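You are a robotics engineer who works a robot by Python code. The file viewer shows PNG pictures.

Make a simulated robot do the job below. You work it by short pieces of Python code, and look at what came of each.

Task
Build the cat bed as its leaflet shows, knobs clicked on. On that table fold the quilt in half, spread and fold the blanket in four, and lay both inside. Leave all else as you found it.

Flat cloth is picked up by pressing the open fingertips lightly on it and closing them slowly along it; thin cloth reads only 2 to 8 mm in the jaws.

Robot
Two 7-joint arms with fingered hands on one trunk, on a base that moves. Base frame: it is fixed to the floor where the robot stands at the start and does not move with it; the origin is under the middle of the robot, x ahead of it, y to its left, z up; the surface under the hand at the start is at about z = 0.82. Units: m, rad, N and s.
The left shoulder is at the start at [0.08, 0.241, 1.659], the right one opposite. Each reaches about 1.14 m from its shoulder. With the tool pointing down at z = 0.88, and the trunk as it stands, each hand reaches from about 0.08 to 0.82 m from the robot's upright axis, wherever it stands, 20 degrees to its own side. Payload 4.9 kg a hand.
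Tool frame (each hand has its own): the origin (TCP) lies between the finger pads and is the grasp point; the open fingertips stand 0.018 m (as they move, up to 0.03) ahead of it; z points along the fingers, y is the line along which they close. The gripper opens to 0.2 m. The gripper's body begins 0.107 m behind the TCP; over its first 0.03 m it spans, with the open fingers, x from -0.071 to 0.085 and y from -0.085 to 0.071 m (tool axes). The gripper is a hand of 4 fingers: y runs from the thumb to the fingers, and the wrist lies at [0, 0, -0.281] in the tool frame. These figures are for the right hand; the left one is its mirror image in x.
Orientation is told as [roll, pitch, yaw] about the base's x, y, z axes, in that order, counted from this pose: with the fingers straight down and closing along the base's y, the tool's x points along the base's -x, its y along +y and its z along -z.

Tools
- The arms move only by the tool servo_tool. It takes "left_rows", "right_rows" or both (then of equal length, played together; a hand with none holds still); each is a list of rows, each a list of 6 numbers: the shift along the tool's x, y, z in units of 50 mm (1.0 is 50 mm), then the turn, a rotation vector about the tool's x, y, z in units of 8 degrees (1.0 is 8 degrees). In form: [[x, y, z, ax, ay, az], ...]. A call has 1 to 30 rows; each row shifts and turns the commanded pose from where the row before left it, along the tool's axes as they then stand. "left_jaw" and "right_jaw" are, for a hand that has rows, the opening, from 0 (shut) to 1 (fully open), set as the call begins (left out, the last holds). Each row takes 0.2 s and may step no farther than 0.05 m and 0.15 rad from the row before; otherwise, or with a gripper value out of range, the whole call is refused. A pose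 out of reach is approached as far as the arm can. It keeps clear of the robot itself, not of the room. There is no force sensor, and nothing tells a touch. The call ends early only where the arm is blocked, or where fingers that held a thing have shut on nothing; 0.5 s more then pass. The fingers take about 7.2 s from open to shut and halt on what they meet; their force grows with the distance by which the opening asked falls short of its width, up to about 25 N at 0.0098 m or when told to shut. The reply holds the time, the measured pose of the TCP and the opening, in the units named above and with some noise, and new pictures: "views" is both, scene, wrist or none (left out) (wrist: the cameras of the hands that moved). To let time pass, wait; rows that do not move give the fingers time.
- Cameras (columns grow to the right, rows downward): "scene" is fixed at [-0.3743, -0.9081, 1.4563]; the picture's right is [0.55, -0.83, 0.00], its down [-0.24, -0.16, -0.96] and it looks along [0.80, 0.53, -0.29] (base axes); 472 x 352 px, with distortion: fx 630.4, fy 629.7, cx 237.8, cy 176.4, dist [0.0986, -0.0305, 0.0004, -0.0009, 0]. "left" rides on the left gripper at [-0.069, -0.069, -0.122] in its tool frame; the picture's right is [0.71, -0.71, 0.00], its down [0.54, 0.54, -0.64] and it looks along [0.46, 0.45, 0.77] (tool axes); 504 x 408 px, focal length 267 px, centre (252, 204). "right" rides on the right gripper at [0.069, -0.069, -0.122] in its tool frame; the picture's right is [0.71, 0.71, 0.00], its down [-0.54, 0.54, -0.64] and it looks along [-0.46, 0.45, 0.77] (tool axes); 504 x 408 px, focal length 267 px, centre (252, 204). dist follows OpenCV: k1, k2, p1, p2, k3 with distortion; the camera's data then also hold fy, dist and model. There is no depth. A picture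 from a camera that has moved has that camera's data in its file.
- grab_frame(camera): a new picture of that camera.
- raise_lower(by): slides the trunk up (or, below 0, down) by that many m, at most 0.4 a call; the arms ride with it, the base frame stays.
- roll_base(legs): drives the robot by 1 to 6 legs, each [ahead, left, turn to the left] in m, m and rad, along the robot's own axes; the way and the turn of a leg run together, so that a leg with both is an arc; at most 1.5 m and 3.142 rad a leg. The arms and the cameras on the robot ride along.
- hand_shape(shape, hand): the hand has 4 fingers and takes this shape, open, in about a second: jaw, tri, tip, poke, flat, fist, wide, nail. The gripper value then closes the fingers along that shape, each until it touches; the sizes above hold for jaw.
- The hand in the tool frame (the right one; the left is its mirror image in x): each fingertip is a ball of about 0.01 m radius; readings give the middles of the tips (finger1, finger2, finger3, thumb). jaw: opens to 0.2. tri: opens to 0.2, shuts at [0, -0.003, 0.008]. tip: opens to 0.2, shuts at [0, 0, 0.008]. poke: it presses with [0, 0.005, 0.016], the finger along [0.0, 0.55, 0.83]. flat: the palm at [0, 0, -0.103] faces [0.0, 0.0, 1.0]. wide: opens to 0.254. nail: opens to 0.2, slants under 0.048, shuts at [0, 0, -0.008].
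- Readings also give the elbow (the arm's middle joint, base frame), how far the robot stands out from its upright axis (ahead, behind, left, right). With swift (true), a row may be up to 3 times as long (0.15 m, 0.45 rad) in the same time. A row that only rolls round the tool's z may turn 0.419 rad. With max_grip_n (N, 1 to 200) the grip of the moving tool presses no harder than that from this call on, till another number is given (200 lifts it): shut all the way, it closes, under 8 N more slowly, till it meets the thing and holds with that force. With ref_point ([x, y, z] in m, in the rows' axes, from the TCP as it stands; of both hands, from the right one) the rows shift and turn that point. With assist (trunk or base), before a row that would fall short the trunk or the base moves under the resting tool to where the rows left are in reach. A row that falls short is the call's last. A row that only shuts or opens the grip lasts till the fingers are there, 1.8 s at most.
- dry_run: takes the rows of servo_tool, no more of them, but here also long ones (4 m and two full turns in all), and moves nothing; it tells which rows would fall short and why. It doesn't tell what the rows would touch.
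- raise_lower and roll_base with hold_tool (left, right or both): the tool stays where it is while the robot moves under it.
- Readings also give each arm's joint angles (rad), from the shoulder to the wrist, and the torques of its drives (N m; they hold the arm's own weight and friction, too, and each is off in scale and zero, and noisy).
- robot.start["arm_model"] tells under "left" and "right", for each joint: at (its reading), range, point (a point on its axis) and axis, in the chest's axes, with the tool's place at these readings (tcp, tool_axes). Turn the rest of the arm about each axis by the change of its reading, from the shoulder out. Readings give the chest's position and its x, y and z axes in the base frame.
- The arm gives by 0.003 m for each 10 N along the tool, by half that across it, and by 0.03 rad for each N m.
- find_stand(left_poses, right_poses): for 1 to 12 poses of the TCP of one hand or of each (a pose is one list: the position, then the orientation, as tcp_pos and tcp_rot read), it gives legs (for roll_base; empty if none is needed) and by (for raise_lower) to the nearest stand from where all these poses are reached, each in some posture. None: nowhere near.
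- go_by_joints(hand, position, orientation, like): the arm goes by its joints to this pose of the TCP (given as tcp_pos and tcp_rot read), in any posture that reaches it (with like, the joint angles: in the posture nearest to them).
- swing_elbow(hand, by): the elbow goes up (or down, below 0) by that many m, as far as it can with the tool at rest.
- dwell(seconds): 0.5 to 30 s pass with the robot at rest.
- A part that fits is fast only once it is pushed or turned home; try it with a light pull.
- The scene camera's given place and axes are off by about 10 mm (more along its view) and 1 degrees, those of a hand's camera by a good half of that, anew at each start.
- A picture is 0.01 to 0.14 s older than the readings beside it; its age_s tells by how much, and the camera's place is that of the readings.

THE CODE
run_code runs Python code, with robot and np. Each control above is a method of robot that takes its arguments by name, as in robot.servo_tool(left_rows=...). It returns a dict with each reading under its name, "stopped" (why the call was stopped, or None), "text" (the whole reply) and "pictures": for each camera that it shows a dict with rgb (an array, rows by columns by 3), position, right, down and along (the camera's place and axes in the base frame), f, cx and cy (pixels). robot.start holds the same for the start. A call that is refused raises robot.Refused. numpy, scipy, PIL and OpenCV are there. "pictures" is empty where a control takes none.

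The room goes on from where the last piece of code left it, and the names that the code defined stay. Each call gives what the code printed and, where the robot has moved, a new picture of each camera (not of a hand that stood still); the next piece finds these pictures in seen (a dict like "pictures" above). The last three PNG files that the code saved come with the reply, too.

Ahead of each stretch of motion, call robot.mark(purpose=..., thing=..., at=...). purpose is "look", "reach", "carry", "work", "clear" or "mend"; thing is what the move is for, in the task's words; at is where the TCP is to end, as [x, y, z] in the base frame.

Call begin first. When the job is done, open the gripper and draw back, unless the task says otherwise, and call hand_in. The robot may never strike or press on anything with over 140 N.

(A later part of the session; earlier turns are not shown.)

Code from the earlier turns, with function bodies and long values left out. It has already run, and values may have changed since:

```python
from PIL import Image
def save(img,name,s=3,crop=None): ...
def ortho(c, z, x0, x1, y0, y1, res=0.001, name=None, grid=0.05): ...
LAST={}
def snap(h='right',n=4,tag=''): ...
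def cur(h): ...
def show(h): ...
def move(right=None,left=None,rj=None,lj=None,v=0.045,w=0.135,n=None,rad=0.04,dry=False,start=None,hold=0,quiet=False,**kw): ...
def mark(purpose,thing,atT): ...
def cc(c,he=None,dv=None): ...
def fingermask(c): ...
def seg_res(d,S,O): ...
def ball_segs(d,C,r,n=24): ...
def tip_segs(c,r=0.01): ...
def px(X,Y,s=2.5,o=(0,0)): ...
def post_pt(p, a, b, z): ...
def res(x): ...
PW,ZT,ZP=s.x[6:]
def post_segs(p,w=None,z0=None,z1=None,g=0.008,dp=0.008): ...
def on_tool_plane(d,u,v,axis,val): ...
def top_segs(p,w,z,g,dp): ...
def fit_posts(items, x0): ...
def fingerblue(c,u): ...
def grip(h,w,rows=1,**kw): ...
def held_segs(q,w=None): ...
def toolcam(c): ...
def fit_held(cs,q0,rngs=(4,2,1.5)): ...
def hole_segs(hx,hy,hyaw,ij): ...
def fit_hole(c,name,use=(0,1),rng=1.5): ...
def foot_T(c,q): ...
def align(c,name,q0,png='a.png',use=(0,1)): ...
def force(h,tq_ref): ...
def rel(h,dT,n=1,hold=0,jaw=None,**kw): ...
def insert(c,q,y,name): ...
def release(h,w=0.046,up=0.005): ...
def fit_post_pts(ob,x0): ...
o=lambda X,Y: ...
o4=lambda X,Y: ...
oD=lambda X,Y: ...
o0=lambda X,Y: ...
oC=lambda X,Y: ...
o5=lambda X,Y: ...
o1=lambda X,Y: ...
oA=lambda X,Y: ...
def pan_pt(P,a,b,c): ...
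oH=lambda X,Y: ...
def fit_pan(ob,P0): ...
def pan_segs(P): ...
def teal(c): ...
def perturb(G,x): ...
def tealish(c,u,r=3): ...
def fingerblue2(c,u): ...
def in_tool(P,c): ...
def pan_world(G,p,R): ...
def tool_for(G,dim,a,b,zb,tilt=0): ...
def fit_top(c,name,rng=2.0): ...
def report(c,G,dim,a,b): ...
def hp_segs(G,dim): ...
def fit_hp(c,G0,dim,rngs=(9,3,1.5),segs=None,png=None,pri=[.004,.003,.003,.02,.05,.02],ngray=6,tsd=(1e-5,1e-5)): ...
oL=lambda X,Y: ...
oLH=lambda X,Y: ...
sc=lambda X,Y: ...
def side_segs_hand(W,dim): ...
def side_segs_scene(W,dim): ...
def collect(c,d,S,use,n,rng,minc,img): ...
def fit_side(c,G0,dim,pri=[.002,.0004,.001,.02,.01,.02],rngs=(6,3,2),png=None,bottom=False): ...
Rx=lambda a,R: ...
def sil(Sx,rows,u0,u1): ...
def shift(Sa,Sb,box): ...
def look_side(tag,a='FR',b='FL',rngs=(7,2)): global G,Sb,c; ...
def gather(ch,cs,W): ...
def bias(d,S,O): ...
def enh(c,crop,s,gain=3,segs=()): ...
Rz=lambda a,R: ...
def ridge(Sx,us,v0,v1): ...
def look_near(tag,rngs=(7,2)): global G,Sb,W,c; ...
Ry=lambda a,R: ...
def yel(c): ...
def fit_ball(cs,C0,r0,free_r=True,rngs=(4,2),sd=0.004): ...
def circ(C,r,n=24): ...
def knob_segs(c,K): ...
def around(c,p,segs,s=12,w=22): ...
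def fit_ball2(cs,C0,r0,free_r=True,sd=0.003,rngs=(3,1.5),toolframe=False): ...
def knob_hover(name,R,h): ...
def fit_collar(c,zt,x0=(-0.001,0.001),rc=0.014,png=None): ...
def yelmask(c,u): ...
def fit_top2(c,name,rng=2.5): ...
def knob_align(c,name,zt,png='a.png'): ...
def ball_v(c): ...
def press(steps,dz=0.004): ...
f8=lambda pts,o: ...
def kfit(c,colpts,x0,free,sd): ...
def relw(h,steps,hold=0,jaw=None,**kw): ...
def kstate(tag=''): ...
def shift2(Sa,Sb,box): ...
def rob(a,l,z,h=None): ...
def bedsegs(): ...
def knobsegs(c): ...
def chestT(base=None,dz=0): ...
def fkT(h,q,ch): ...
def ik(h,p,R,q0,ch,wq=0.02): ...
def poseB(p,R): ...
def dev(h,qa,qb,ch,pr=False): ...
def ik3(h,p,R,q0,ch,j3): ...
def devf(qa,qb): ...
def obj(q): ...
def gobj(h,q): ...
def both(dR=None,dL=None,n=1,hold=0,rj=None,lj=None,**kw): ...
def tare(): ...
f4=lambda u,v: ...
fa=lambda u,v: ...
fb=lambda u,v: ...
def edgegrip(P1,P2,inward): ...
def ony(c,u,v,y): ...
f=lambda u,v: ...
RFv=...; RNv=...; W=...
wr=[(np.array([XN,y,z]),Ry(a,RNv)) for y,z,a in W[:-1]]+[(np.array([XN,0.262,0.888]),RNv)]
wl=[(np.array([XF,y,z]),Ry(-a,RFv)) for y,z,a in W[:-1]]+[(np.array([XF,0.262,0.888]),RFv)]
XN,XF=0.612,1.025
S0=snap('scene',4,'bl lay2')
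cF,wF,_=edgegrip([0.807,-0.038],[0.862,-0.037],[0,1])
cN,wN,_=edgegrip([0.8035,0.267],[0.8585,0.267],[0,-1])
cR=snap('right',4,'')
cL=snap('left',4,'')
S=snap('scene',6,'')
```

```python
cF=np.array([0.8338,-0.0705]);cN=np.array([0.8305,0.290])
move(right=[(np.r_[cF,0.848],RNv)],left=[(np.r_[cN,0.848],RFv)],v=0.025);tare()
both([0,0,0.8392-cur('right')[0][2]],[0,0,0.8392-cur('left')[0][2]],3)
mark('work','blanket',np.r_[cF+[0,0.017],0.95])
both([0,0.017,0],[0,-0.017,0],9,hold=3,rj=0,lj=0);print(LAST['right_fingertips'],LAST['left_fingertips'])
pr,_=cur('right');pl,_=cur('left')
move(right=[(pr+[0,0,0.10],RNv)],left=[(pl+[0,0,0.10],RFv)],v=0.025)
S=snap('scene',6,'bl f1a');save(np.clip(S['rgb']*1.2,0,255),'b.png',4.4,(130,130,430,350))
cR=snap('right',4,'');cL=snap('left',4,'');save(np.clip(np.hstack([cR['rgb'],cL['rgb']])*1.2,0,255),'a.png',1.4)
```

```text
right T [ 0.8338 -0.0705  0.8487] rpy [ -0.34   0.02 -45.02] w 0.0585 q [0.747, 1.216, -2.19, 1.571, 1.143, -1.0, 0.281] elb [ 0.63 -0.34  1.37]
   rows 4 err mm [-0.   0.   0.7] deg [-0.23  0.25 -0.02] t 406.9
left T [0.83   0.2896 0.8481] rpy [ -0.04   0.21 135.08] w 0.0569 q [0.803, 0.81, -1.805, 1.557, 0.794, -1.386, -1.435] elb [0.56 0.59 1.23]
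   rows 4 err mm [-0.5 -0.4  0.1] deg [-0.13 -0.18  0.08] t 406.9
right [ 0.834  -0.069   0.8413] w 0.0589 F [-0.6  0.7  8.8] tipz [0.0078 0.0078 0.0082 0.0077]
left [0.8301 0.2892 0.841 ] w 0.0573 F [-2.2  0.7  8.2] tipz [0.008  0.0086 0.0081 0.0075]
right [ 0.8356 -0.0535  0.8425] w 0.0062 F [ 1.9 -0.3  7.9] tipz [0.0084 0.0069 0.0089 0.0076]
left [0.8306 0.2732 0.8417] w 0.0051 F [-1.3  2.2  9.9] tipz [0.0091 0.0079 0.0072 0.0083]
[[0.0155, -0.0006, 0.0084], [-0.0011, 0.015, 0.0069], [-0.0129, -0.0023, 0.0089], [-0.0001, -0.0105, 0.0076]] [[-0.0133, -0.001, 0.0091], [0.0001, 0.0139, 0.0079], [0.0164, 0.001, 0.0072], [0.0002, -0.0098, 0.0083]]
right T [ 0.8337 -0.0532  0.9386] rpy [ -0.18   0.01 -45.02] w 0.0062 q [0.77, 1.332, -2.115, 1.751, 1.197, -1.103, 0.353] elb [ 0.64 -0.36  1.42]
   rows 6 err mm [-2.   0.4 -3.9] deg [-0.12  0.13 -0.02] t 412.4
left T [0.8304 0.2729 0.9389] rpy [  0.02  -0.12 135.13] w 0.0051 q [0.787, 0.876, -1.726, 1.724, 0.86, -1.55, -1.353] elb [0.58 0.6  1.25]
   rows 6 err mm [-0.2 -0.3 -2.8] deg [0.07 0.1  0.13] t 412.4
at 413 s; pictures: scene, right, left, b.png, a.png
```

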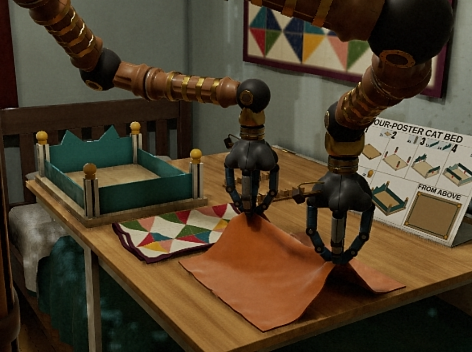

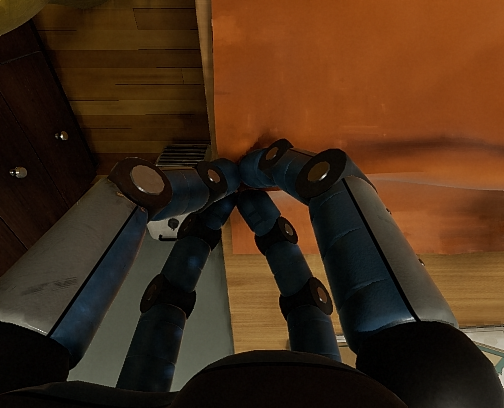

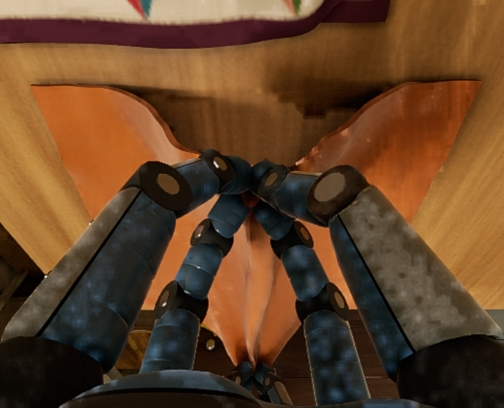

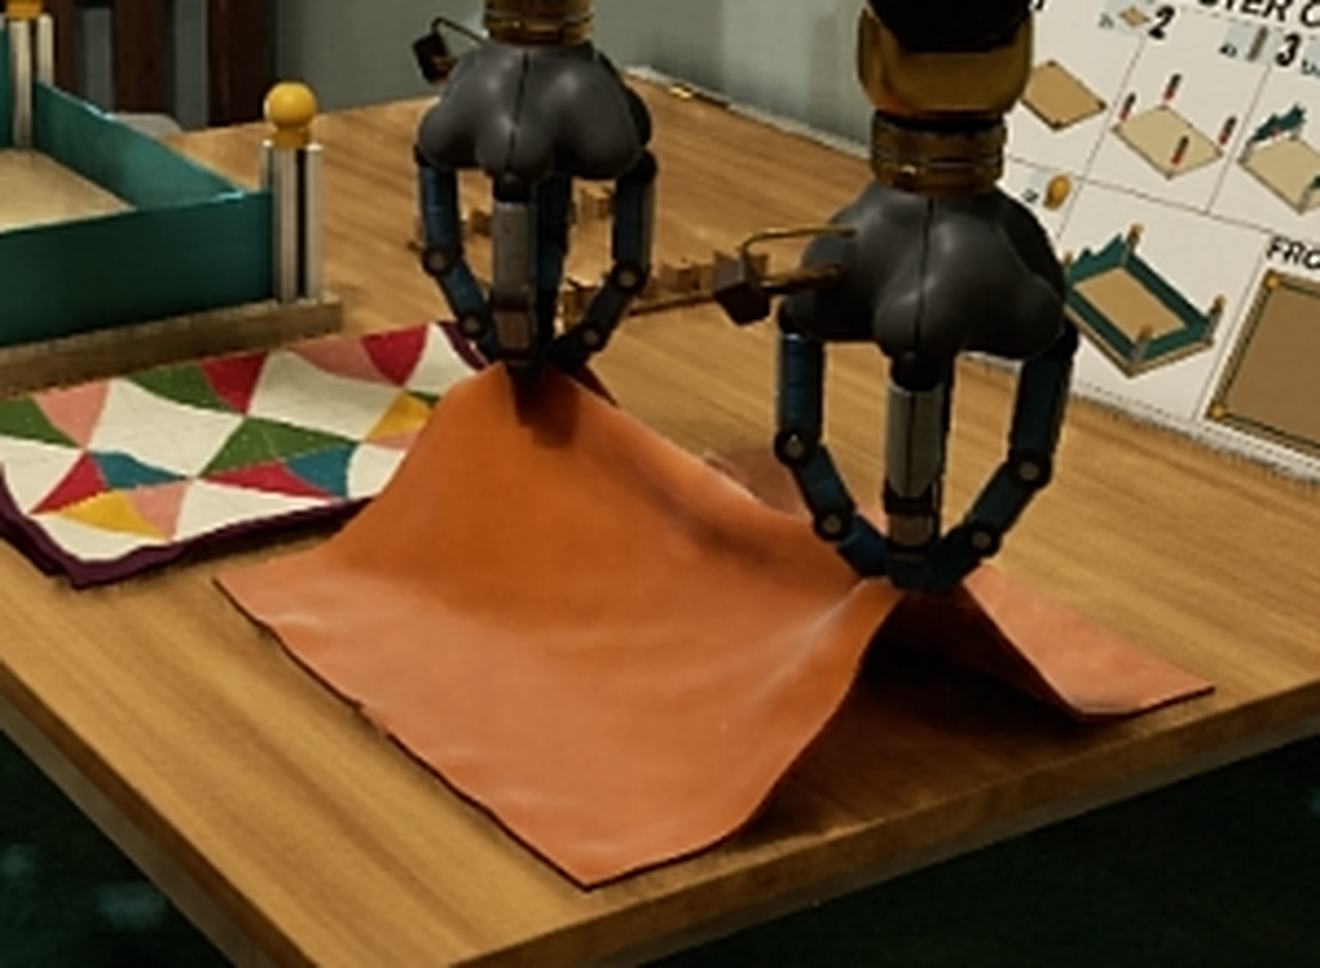

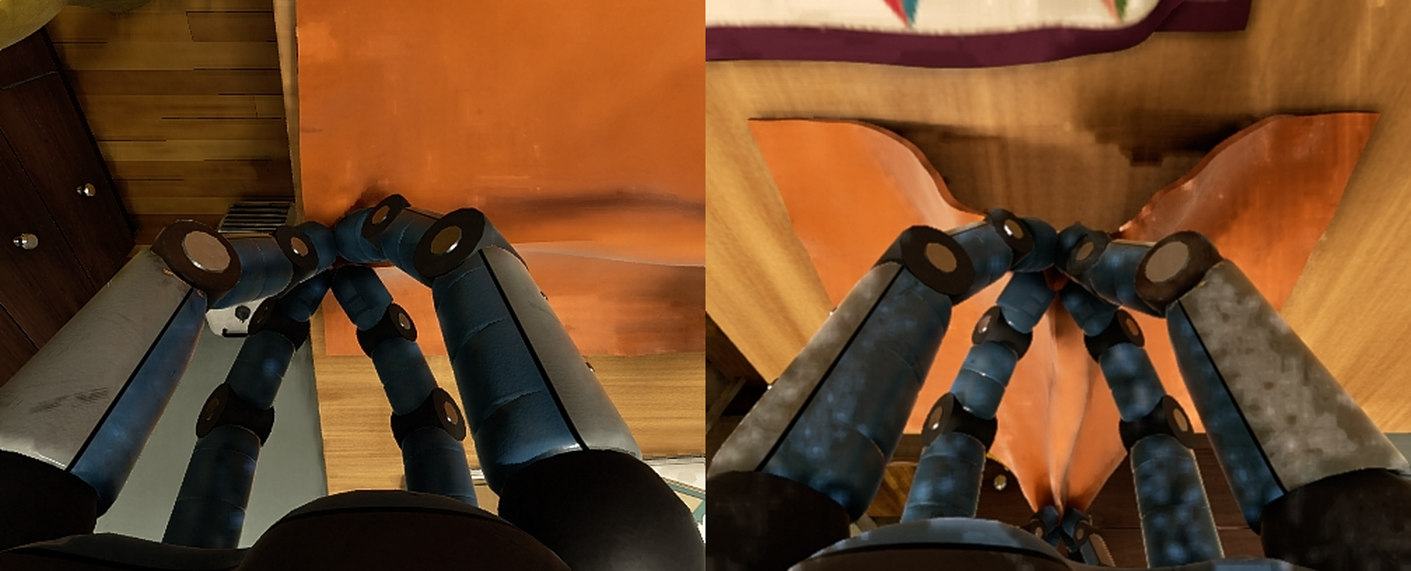

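```python
YR,YL=-0.053,0.283
wr=[(np.array([0.825,YR,1.06]),RNv),(np.array([0.76,YR,1.105]),RNv),(np.array([0.635,YR,1.105]),RNv)];wl=[(np.array([0.822,YL,1.06]),RFv),(np.array([0.76,YL,1.105]),RFv),(np.array([0.635,YL,1.105]),RFv)]
r=move(right=wr,left=wl,dry=True)
if 'every row' in r['text']:
    mark('work','blanket',wr[-1][0]);move(right=wr,left=wl,v=0.022,hold=2)
    S=snap('scene',6,'bl f1b');save(np.clip(S['rgb']*1.3,0,255),'b.png',4.2,(110,60,370,320))
    cR=snap('right',4,'');cL=snap('left',4,'');save(np.clip(np.hstack([cR['rgb'],cL['rgb']])*1.2,0,255),'a.png',1.4)
```

```text
9 rows: every row is in reach
left fingertips at the last pose, as now bent (base frame): [[0.692, 0.023, 1.097], [0.682, 0.005, 1.097], [0.7, -0.005, 1.098], [0.705, 0.014, 1.097]]
right fingertips at the last pose, as now bent (base frame): [[0.554, -0.285, 1.096], [0.574, -0.295, 1.097], [0.563, -0.312, 1.095], [0.551, -0.303, 1.096]]
right T [ 0.6348 -0.0529  1.1048] rpy [  0.2    0.06 -45.05] w 0.0062 q [0.993, 1.541, -2.072, 2.475, 1.141, -1.292, 0.766] elb [ 0.58 -0.44  1.51]
   rows 19 err mm [-0.2  0.1 -0.2] deg [ 0.18 -0.1  -0.05] t 416.4
left T [0.6351 0.2837 1.1056] rpy [ -0.01  -0.08 134.69] w 0.0051 q [0.942, 1.147, -1.885, 2.436, 1.061, -1.702, -0.834] elb [0.58 0.69 1.35]
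   rows 19 err mm [0.1 0.7 0.6] deg [ 0.06  0.05 -0.31] t 416.4
at 419 s; pictures: scene, right, left, b.png, a.png
```

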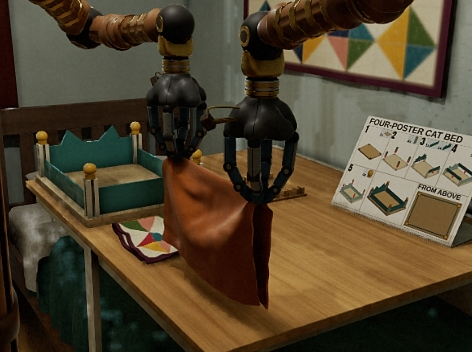

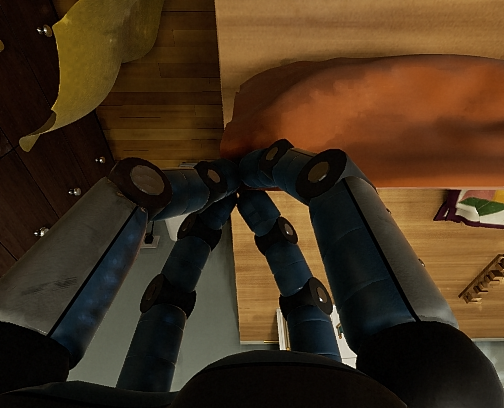

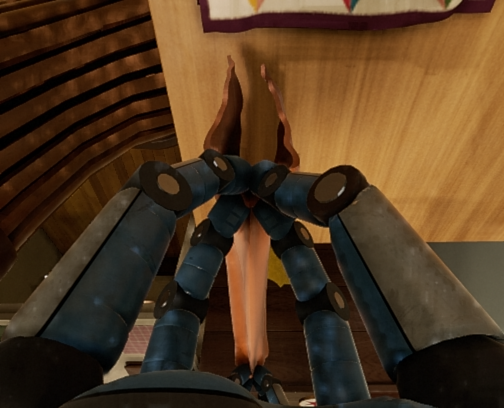

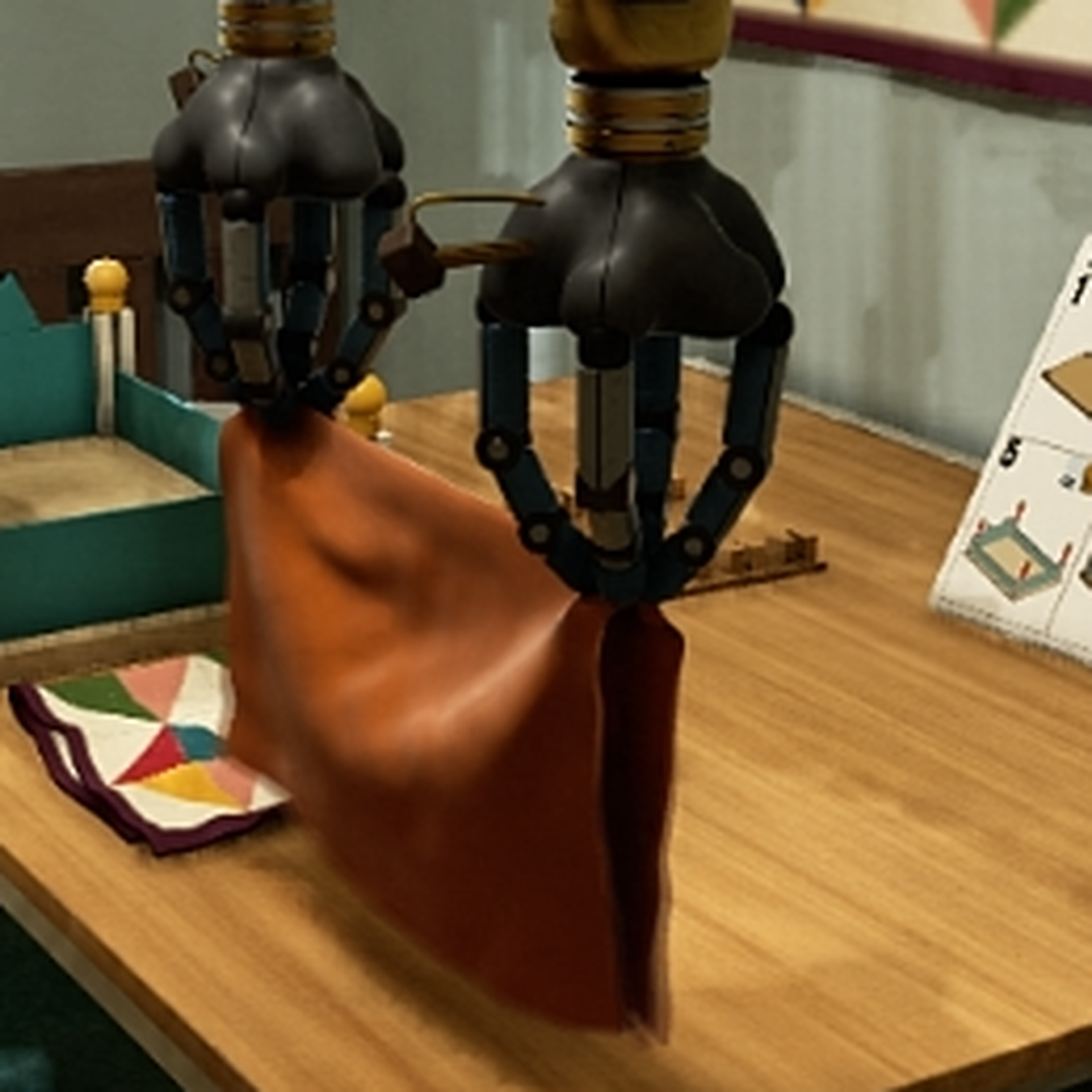

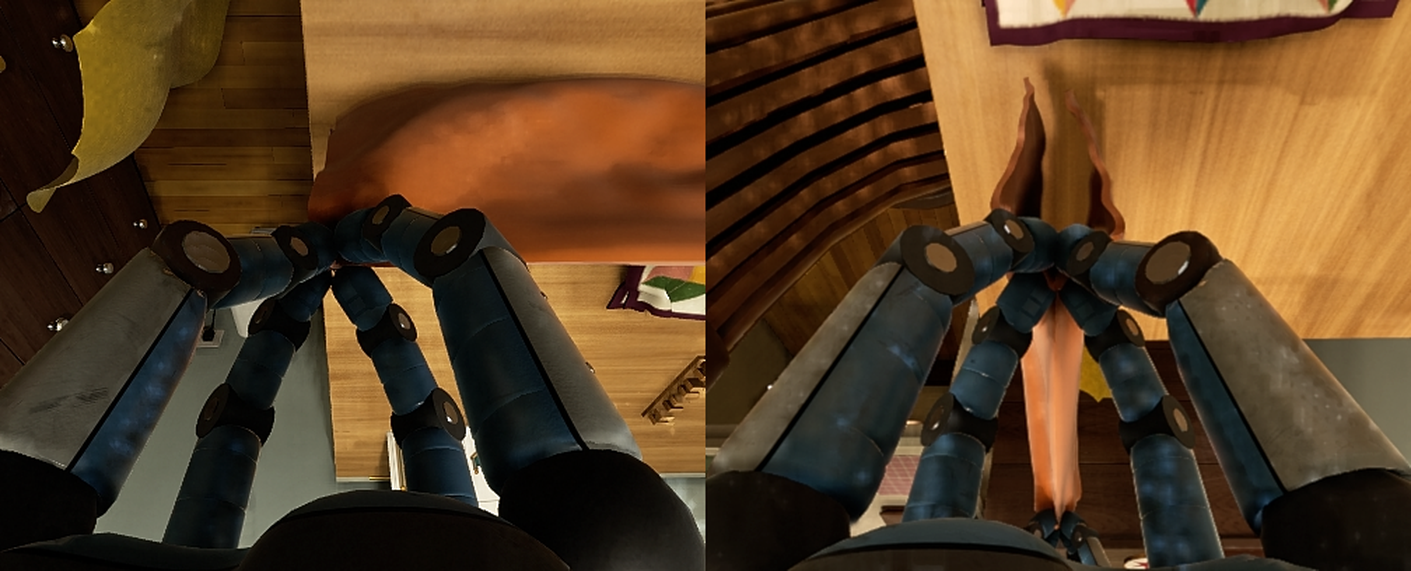

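```python
W=[(0.665,1.072),(0.73,1.03),(0.82,0.96),(0.90,0.895),(0.95,0.862)]
wr=[(np.array([x,YR,z]),RNv) for x,z in W];wl=[(np.array([x,YL,z]),RFv) for x,z in W]
mark('work','blanket',wr[-1][0]);move(right=wr,left=wl,v=0.022,rad=0.02)
S=snap('scene',6,'bl f1c');save(np.clip(S['rgb']*1.2,0,255),'b.png',5,(160,170,420,340))
cR=snap('right',4,'');cL=snap('left',4,'');save(np.clip(np.hstack([cR['rgb'],cL['rgb']])*1.2,0,255),'a.png',1.4)
```

```text
right T [ 0.9494 -0.0532  0.8615] rpy [  0.13   0.14 -45.05] w 0.0062 q [0.562, 1.199, -2.042, 1.22, 1.339, -1.016, 0.028] elb [ 0.67 -0.28  1.36]
   rows 20 err mm [-0.6 -0.2 -0.5] deg [ 0.19  0.01 -0.05] t 423.7
left T [0.9497 0.283  0.8617] rpy [  0.09   0.27 135.24] w 0.0051 q [0.508, 1.011, -1.752, 1.187, 1.087, -1.215, -1.532] elb [0.66 0.54 1.3 ]
   rows 20 err mm [-0.3 -0.  -0.3] deg [-0.25 -0.13  0.24] t 423.7
at 424 s; pictures: scene, right, left, b.png, a.png
```

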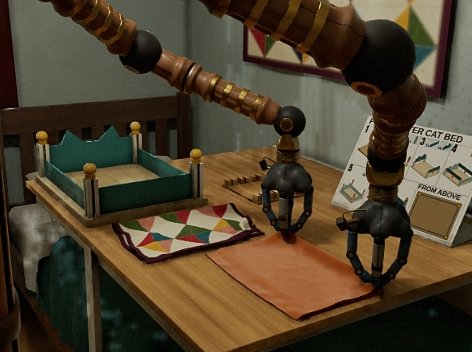

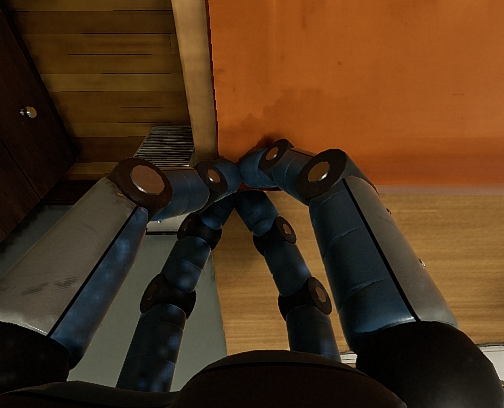

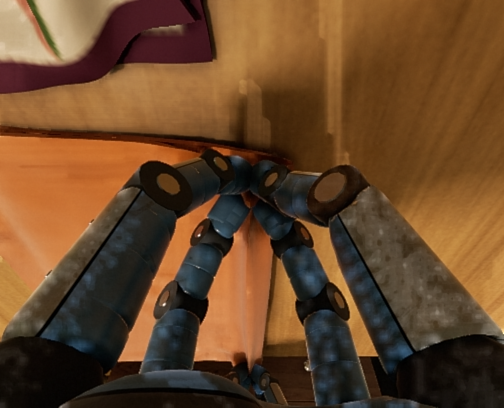

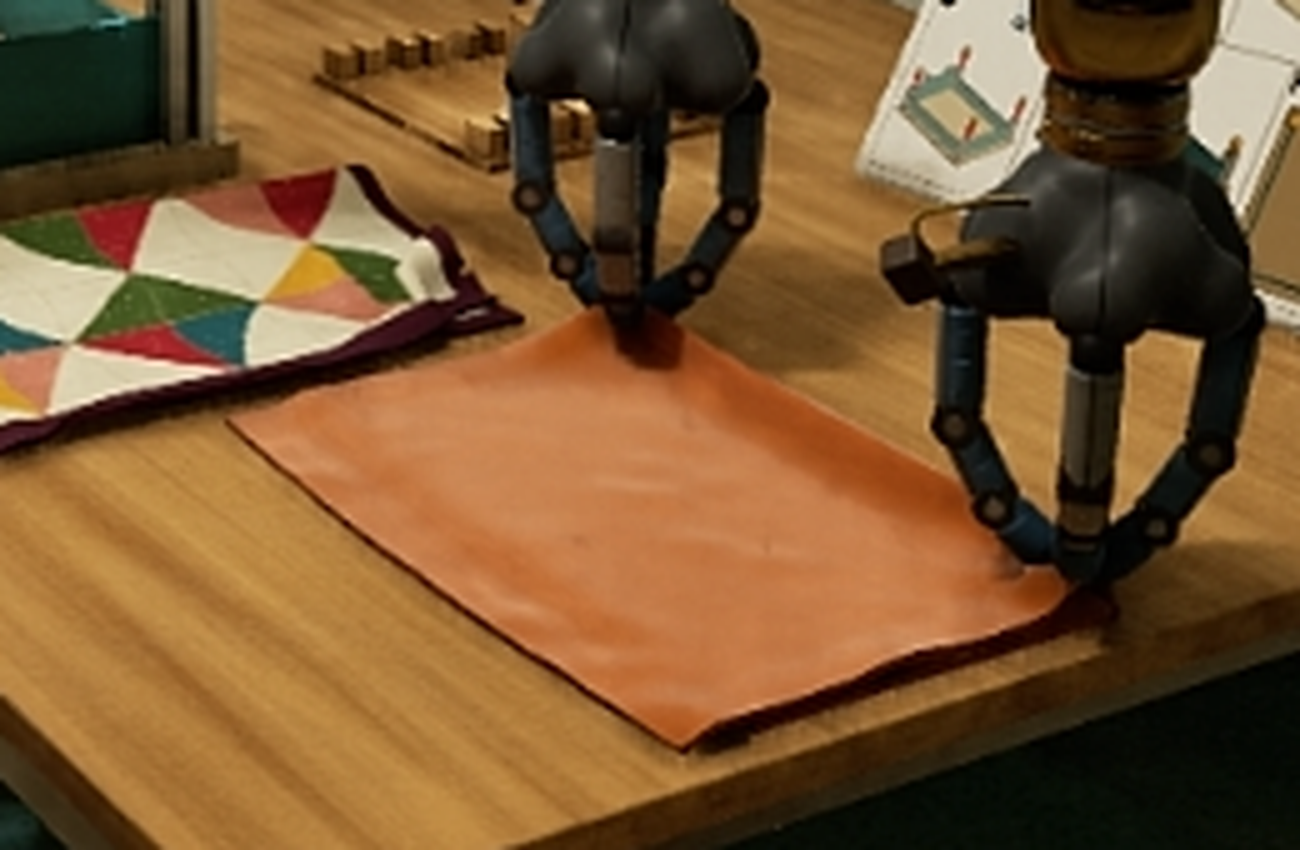

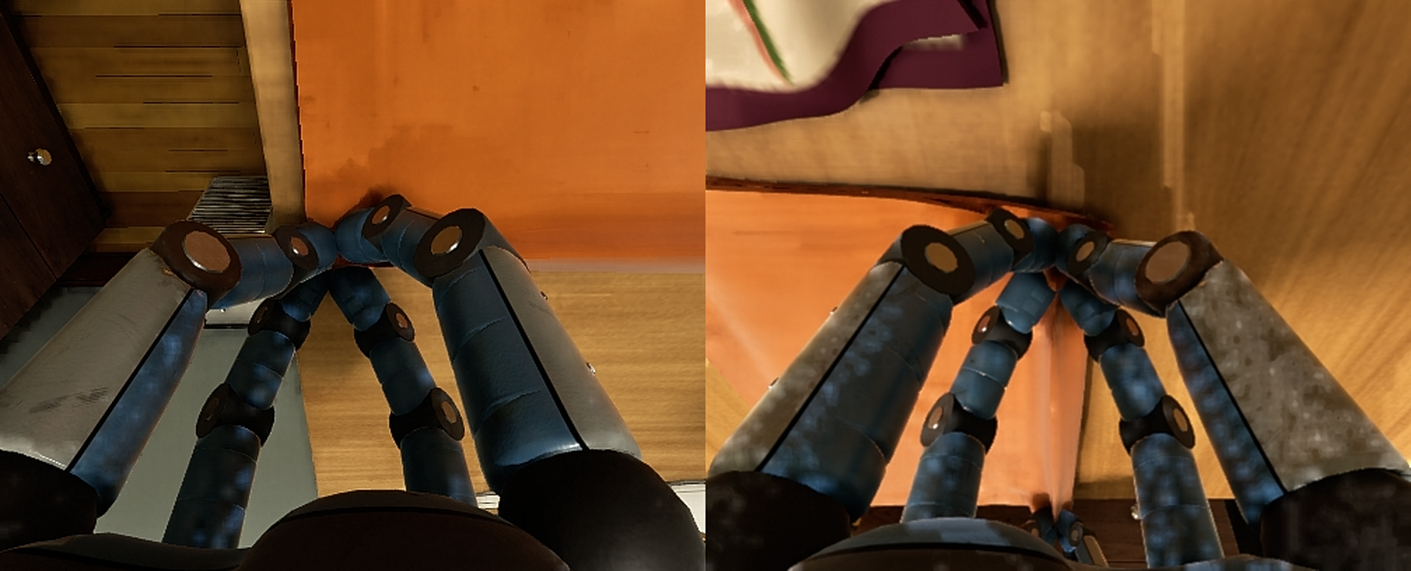

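```python
S=snap('scene',16,'bl f1c');save(np.clip(S['rgb']*1.3,0,255),'b.png',13,(285,275,390,328))
ortho(cc(S),ZT+.003,0.66,1.02,-0.1,0.33,0.0004,'a.png',0.02)
save(np.clip(cL['rgb']*1.3,0,255),'c.png',4,(0,90,330,220))
```

```text
at 424 s; pictures: b.png, a.png, c.png
```

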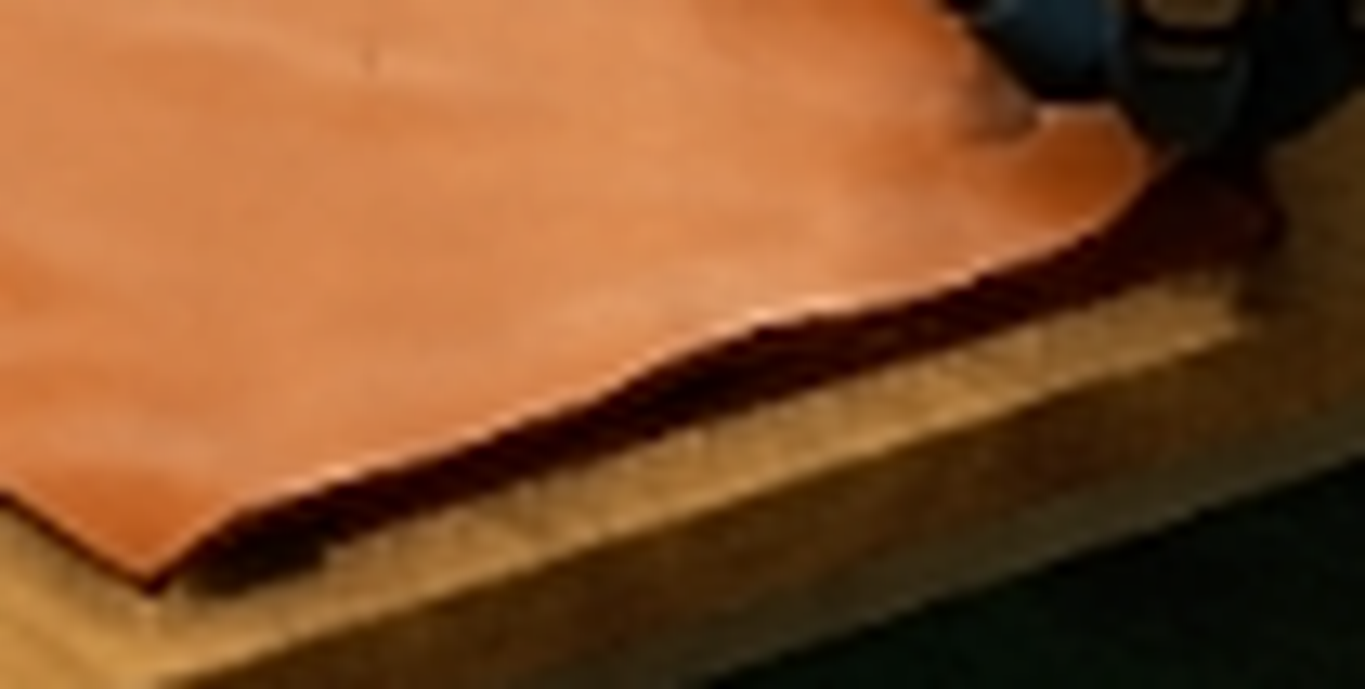

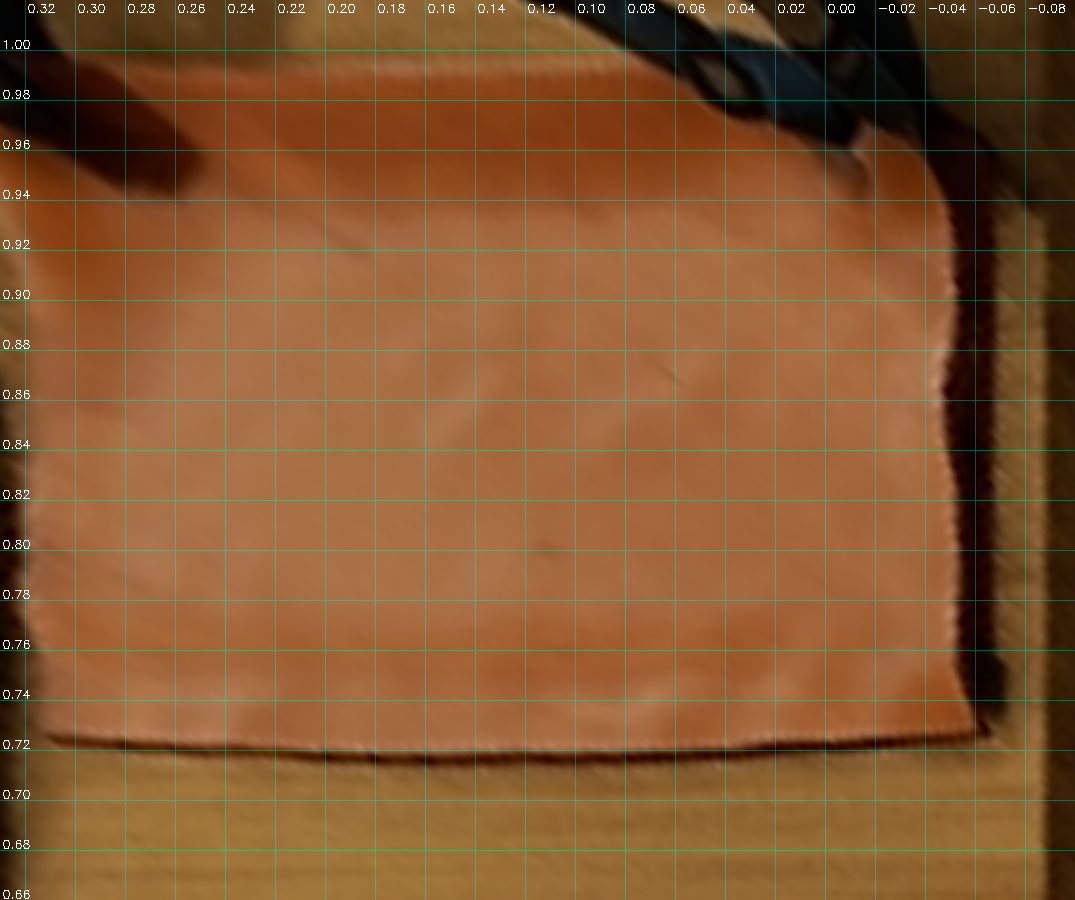

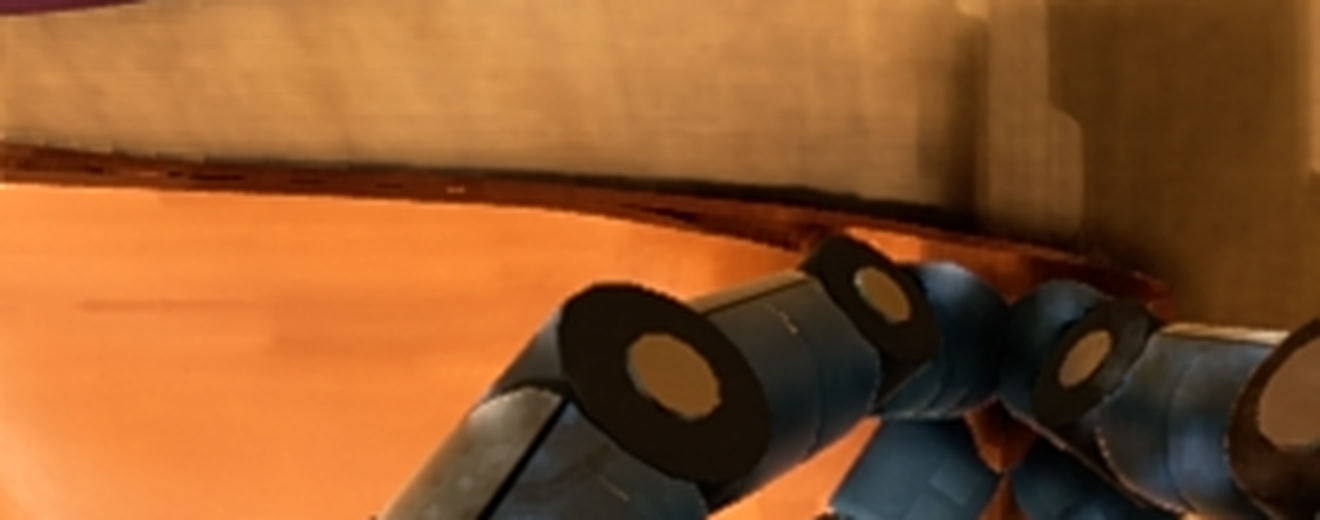

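```python
W=[(0.94,1.0,5),(0.97,1.105,15),(1.04,1.105,22),(1.005,1.07,28),(0.935,1.025,36),(0.845,0.955,45),(0.77,0.895,50),(0.715,0.870,52)]
wr=[(np.array([x,YR,z]),Ry(-a,RNv)) for x,z,a in W];wl=[(np.array([x,YL,z]),Ry(-a,RFv)) for x,z,a in W]
r=move(right=wr,left=wl,dry=True,rad=0.02)
if 'every row' in r['text']:
    mark('mend','blanket',wr[-1][0]);move(right=wr[:3],left=wl[:3],v=0.025,rad=0.03,hold=1);move(right=wr[3:],left=wl[3:],v=0.022,rad=0.02)
    S=snap('scene',16,'bl f1d');save(np.clip(S['rgb']*1.25,0,255),'b.png',5,(160,170,420,340))
    ortho(cc(S),ZT+.003,0.66,1.02,-0.1,0.33,0.0004,'a.png',0.02)
    cR=snap('right',4,'');cL=snap('left',4,'');save(np.clip(np.hstack([cR['rgb'],cL['rgb']])*1.2,0,255),'c.png',1.4)
```

```text
18 rows: every row is in reach
left fingertips at the last pose, as now bent (base frame): [[0.775, -0.014, 0.86], [0.766, -0.031, 0.858], [0.776, -0.038, 0.875], [0.782, -0.02, 0.871]]
right fingertips at the last pose, as now bent (base frame): [[0.639, -0.321, 0.856], [0.648, -0.329, 0.875], [0.641, -0.346, 0.871], [0.633, -0.339, 0.86]]
right T [ 1.0403 -0.0532  1.1051] rpy [ 15.69 -15.51 -47.11] w 0.0062 q [0.698, 1.524, -1.925, 1.648, 1.117, -1.033, 0.347] elb [ 0.67 -0.35  1.51]
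   rows 16 err mm [ 0.3 -0.2  0.1] deg [-0.28  0.08 -0.01] t 428.1
left T [1.04   0.2827 1.1053] rpy [-15.92  15.24 132.53] w 0.0051 q [0.634, 1.264, -1.656, 1.618, 0.922, -1.304, -1.297] elb [0.68 0.61 1.4 ]
   rows 16 err mm [ 0.  -0.3  0.3] deg [ 0.07  0.1  -0.31] t 428.1
right T [ 0.7151 -0.0522  0.87  ] rpy [ 42.3  -33.68 -58.7 ] w 0.0062 q [0.141, -0.597, -0.148, 1.986, -0.08, -0.487, -0.787] elb [ 0.09 -0.05  1.15]
   rows 21 err mm [0.1 0.8 0. ] deg [ 0.23 -0.02 -0.23] t 440.6
left T [0.7166 0.2822 0.8697] rpy [-42.57  33.91 121.49] w 0.0051 q [0.098, -0.571, -0.295, 1.953, -0.454, -0.517, -1.99] elb [0.1  0.36 1.15]
   rows 21 err mm [ 1.6 -0.8 -0.3] deg [ 0.15 -0.33  0.11] t 440.6
at 441 s; pictures: scene, right, left, b.png, a.png, c.png
```

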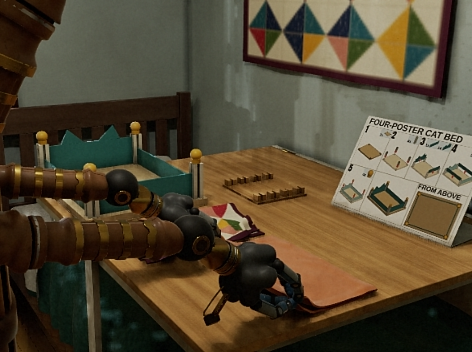

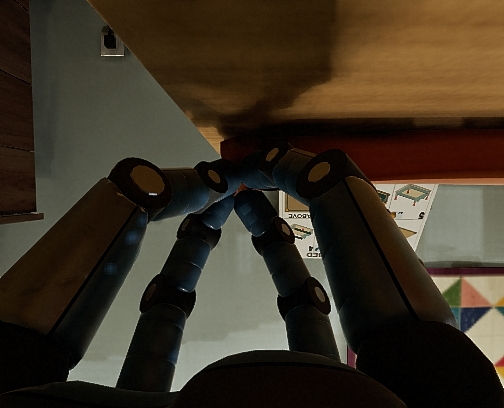

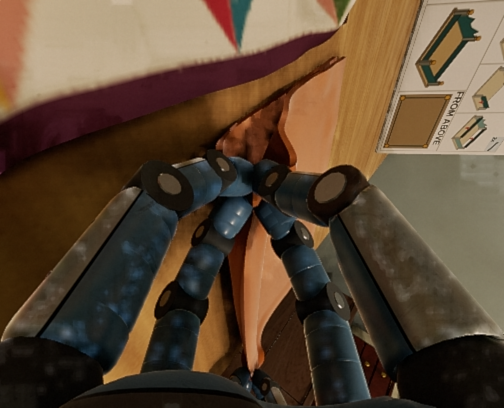

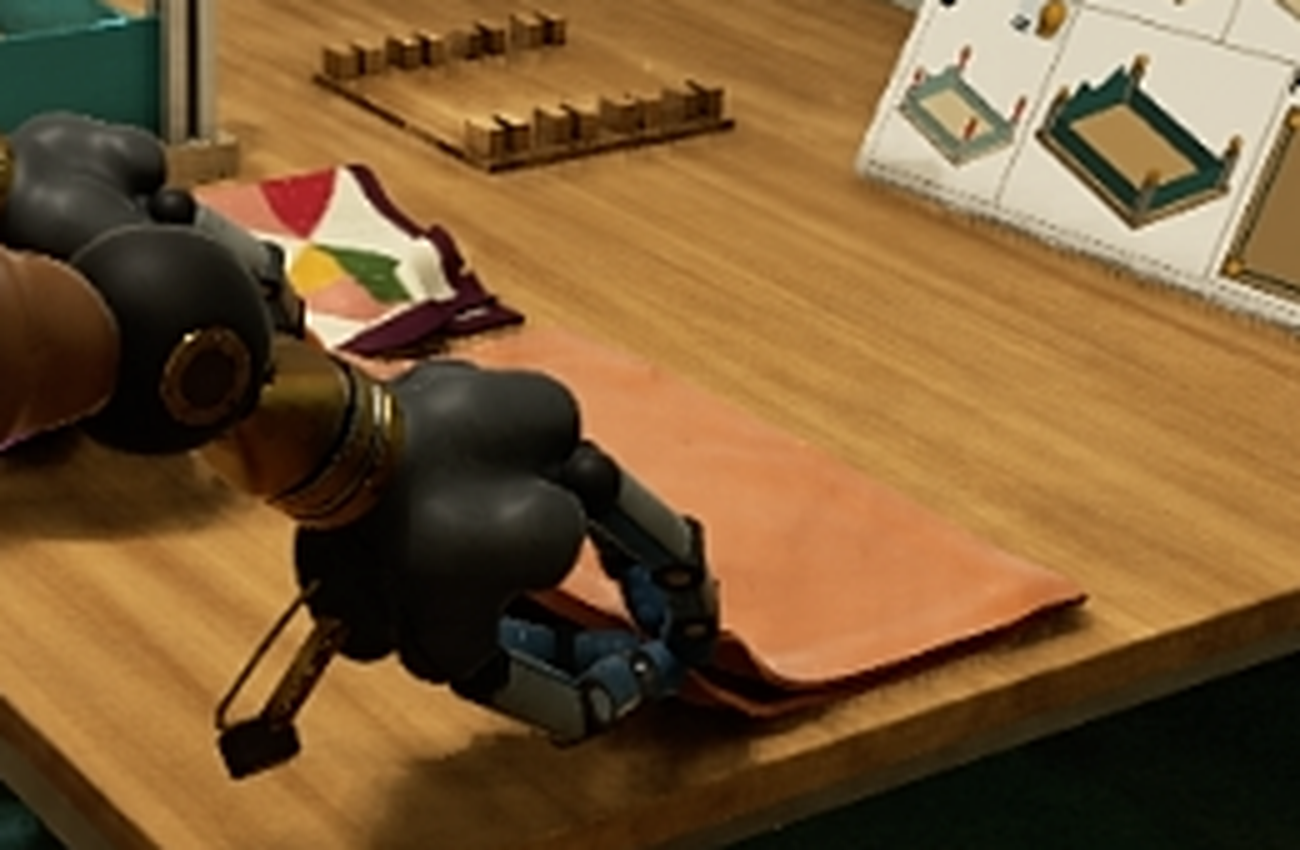

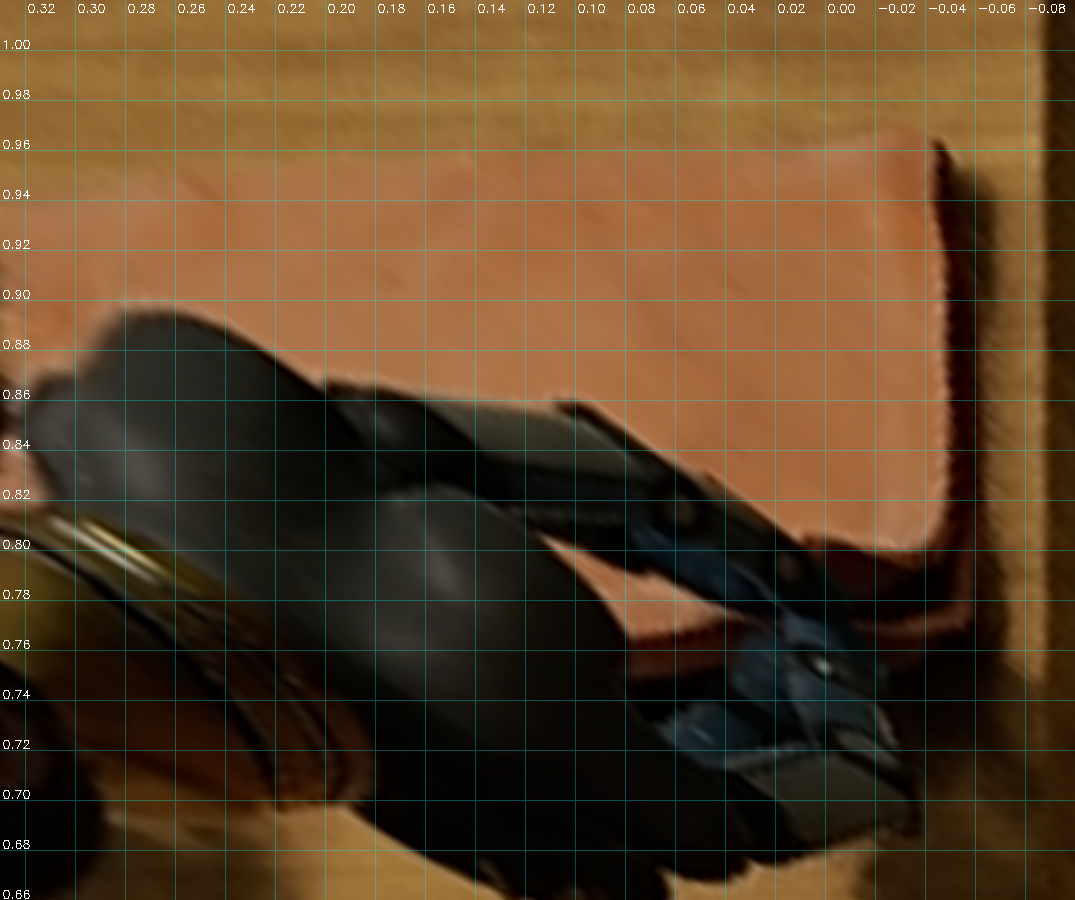

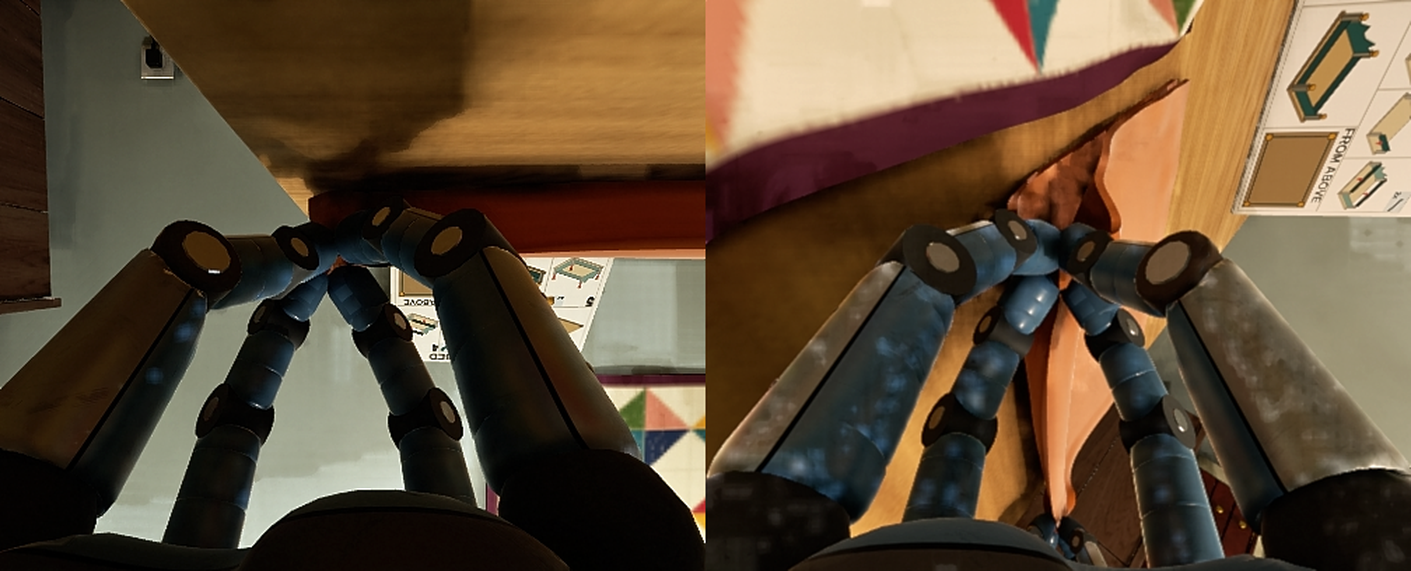

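```python
show('right'); show('left')
```

```text
right T [ 0.7151 -0.0522  0.87  ] rpy [ 42.3  -33.68 -58.7 ] w 0.0062 q [0.141, -0.597, -0.148, 1.986, -0.08, -0.487, -0.787] elb [ 0.09 -0.05  1.15]
left T [0.7166 0.2822 0.8697] rpy [-42.57  33.91 121.49] w 0.0051 q [0.098, -0.571, -0.295, 1.953, -0.454, -0.517, -1.99] elb [0.1  0.36 1.15]
at 441 s; pictures: none, as the robot has not moved
```

```python
s=snap('scene',6);r_=snap('right',4);l_=snap('left',4)
save(s['rgb'],'s.png',2)
im=np.hstack([np.asarray(l_['rgb']),np.asarray(r_['rgb'])]);save(im,'h.png',1.5)
ortho(cc(s),0.826,0.5,1.05,-0.12,0.68,0.001,'o.png')
print(LAST['right_fingertips'],LAST['left_fingertips'])
```

```text
[[0.016, 0.0003, 0.0077], [-0.0014, 0.0124, 0.006], [-0.0118, -0.0029, 0.0091], [-0.0004, -0.0091, 0.007]] [[-0.0107, -0.0022, 0.0067], [0.0015, 0.0136, 0.0065], [0.0165, 0.0014, 0.0079], [0.0, -0.0101, 0.0088]]
at 441 s; pictures: s.png, h.png, o.png
```

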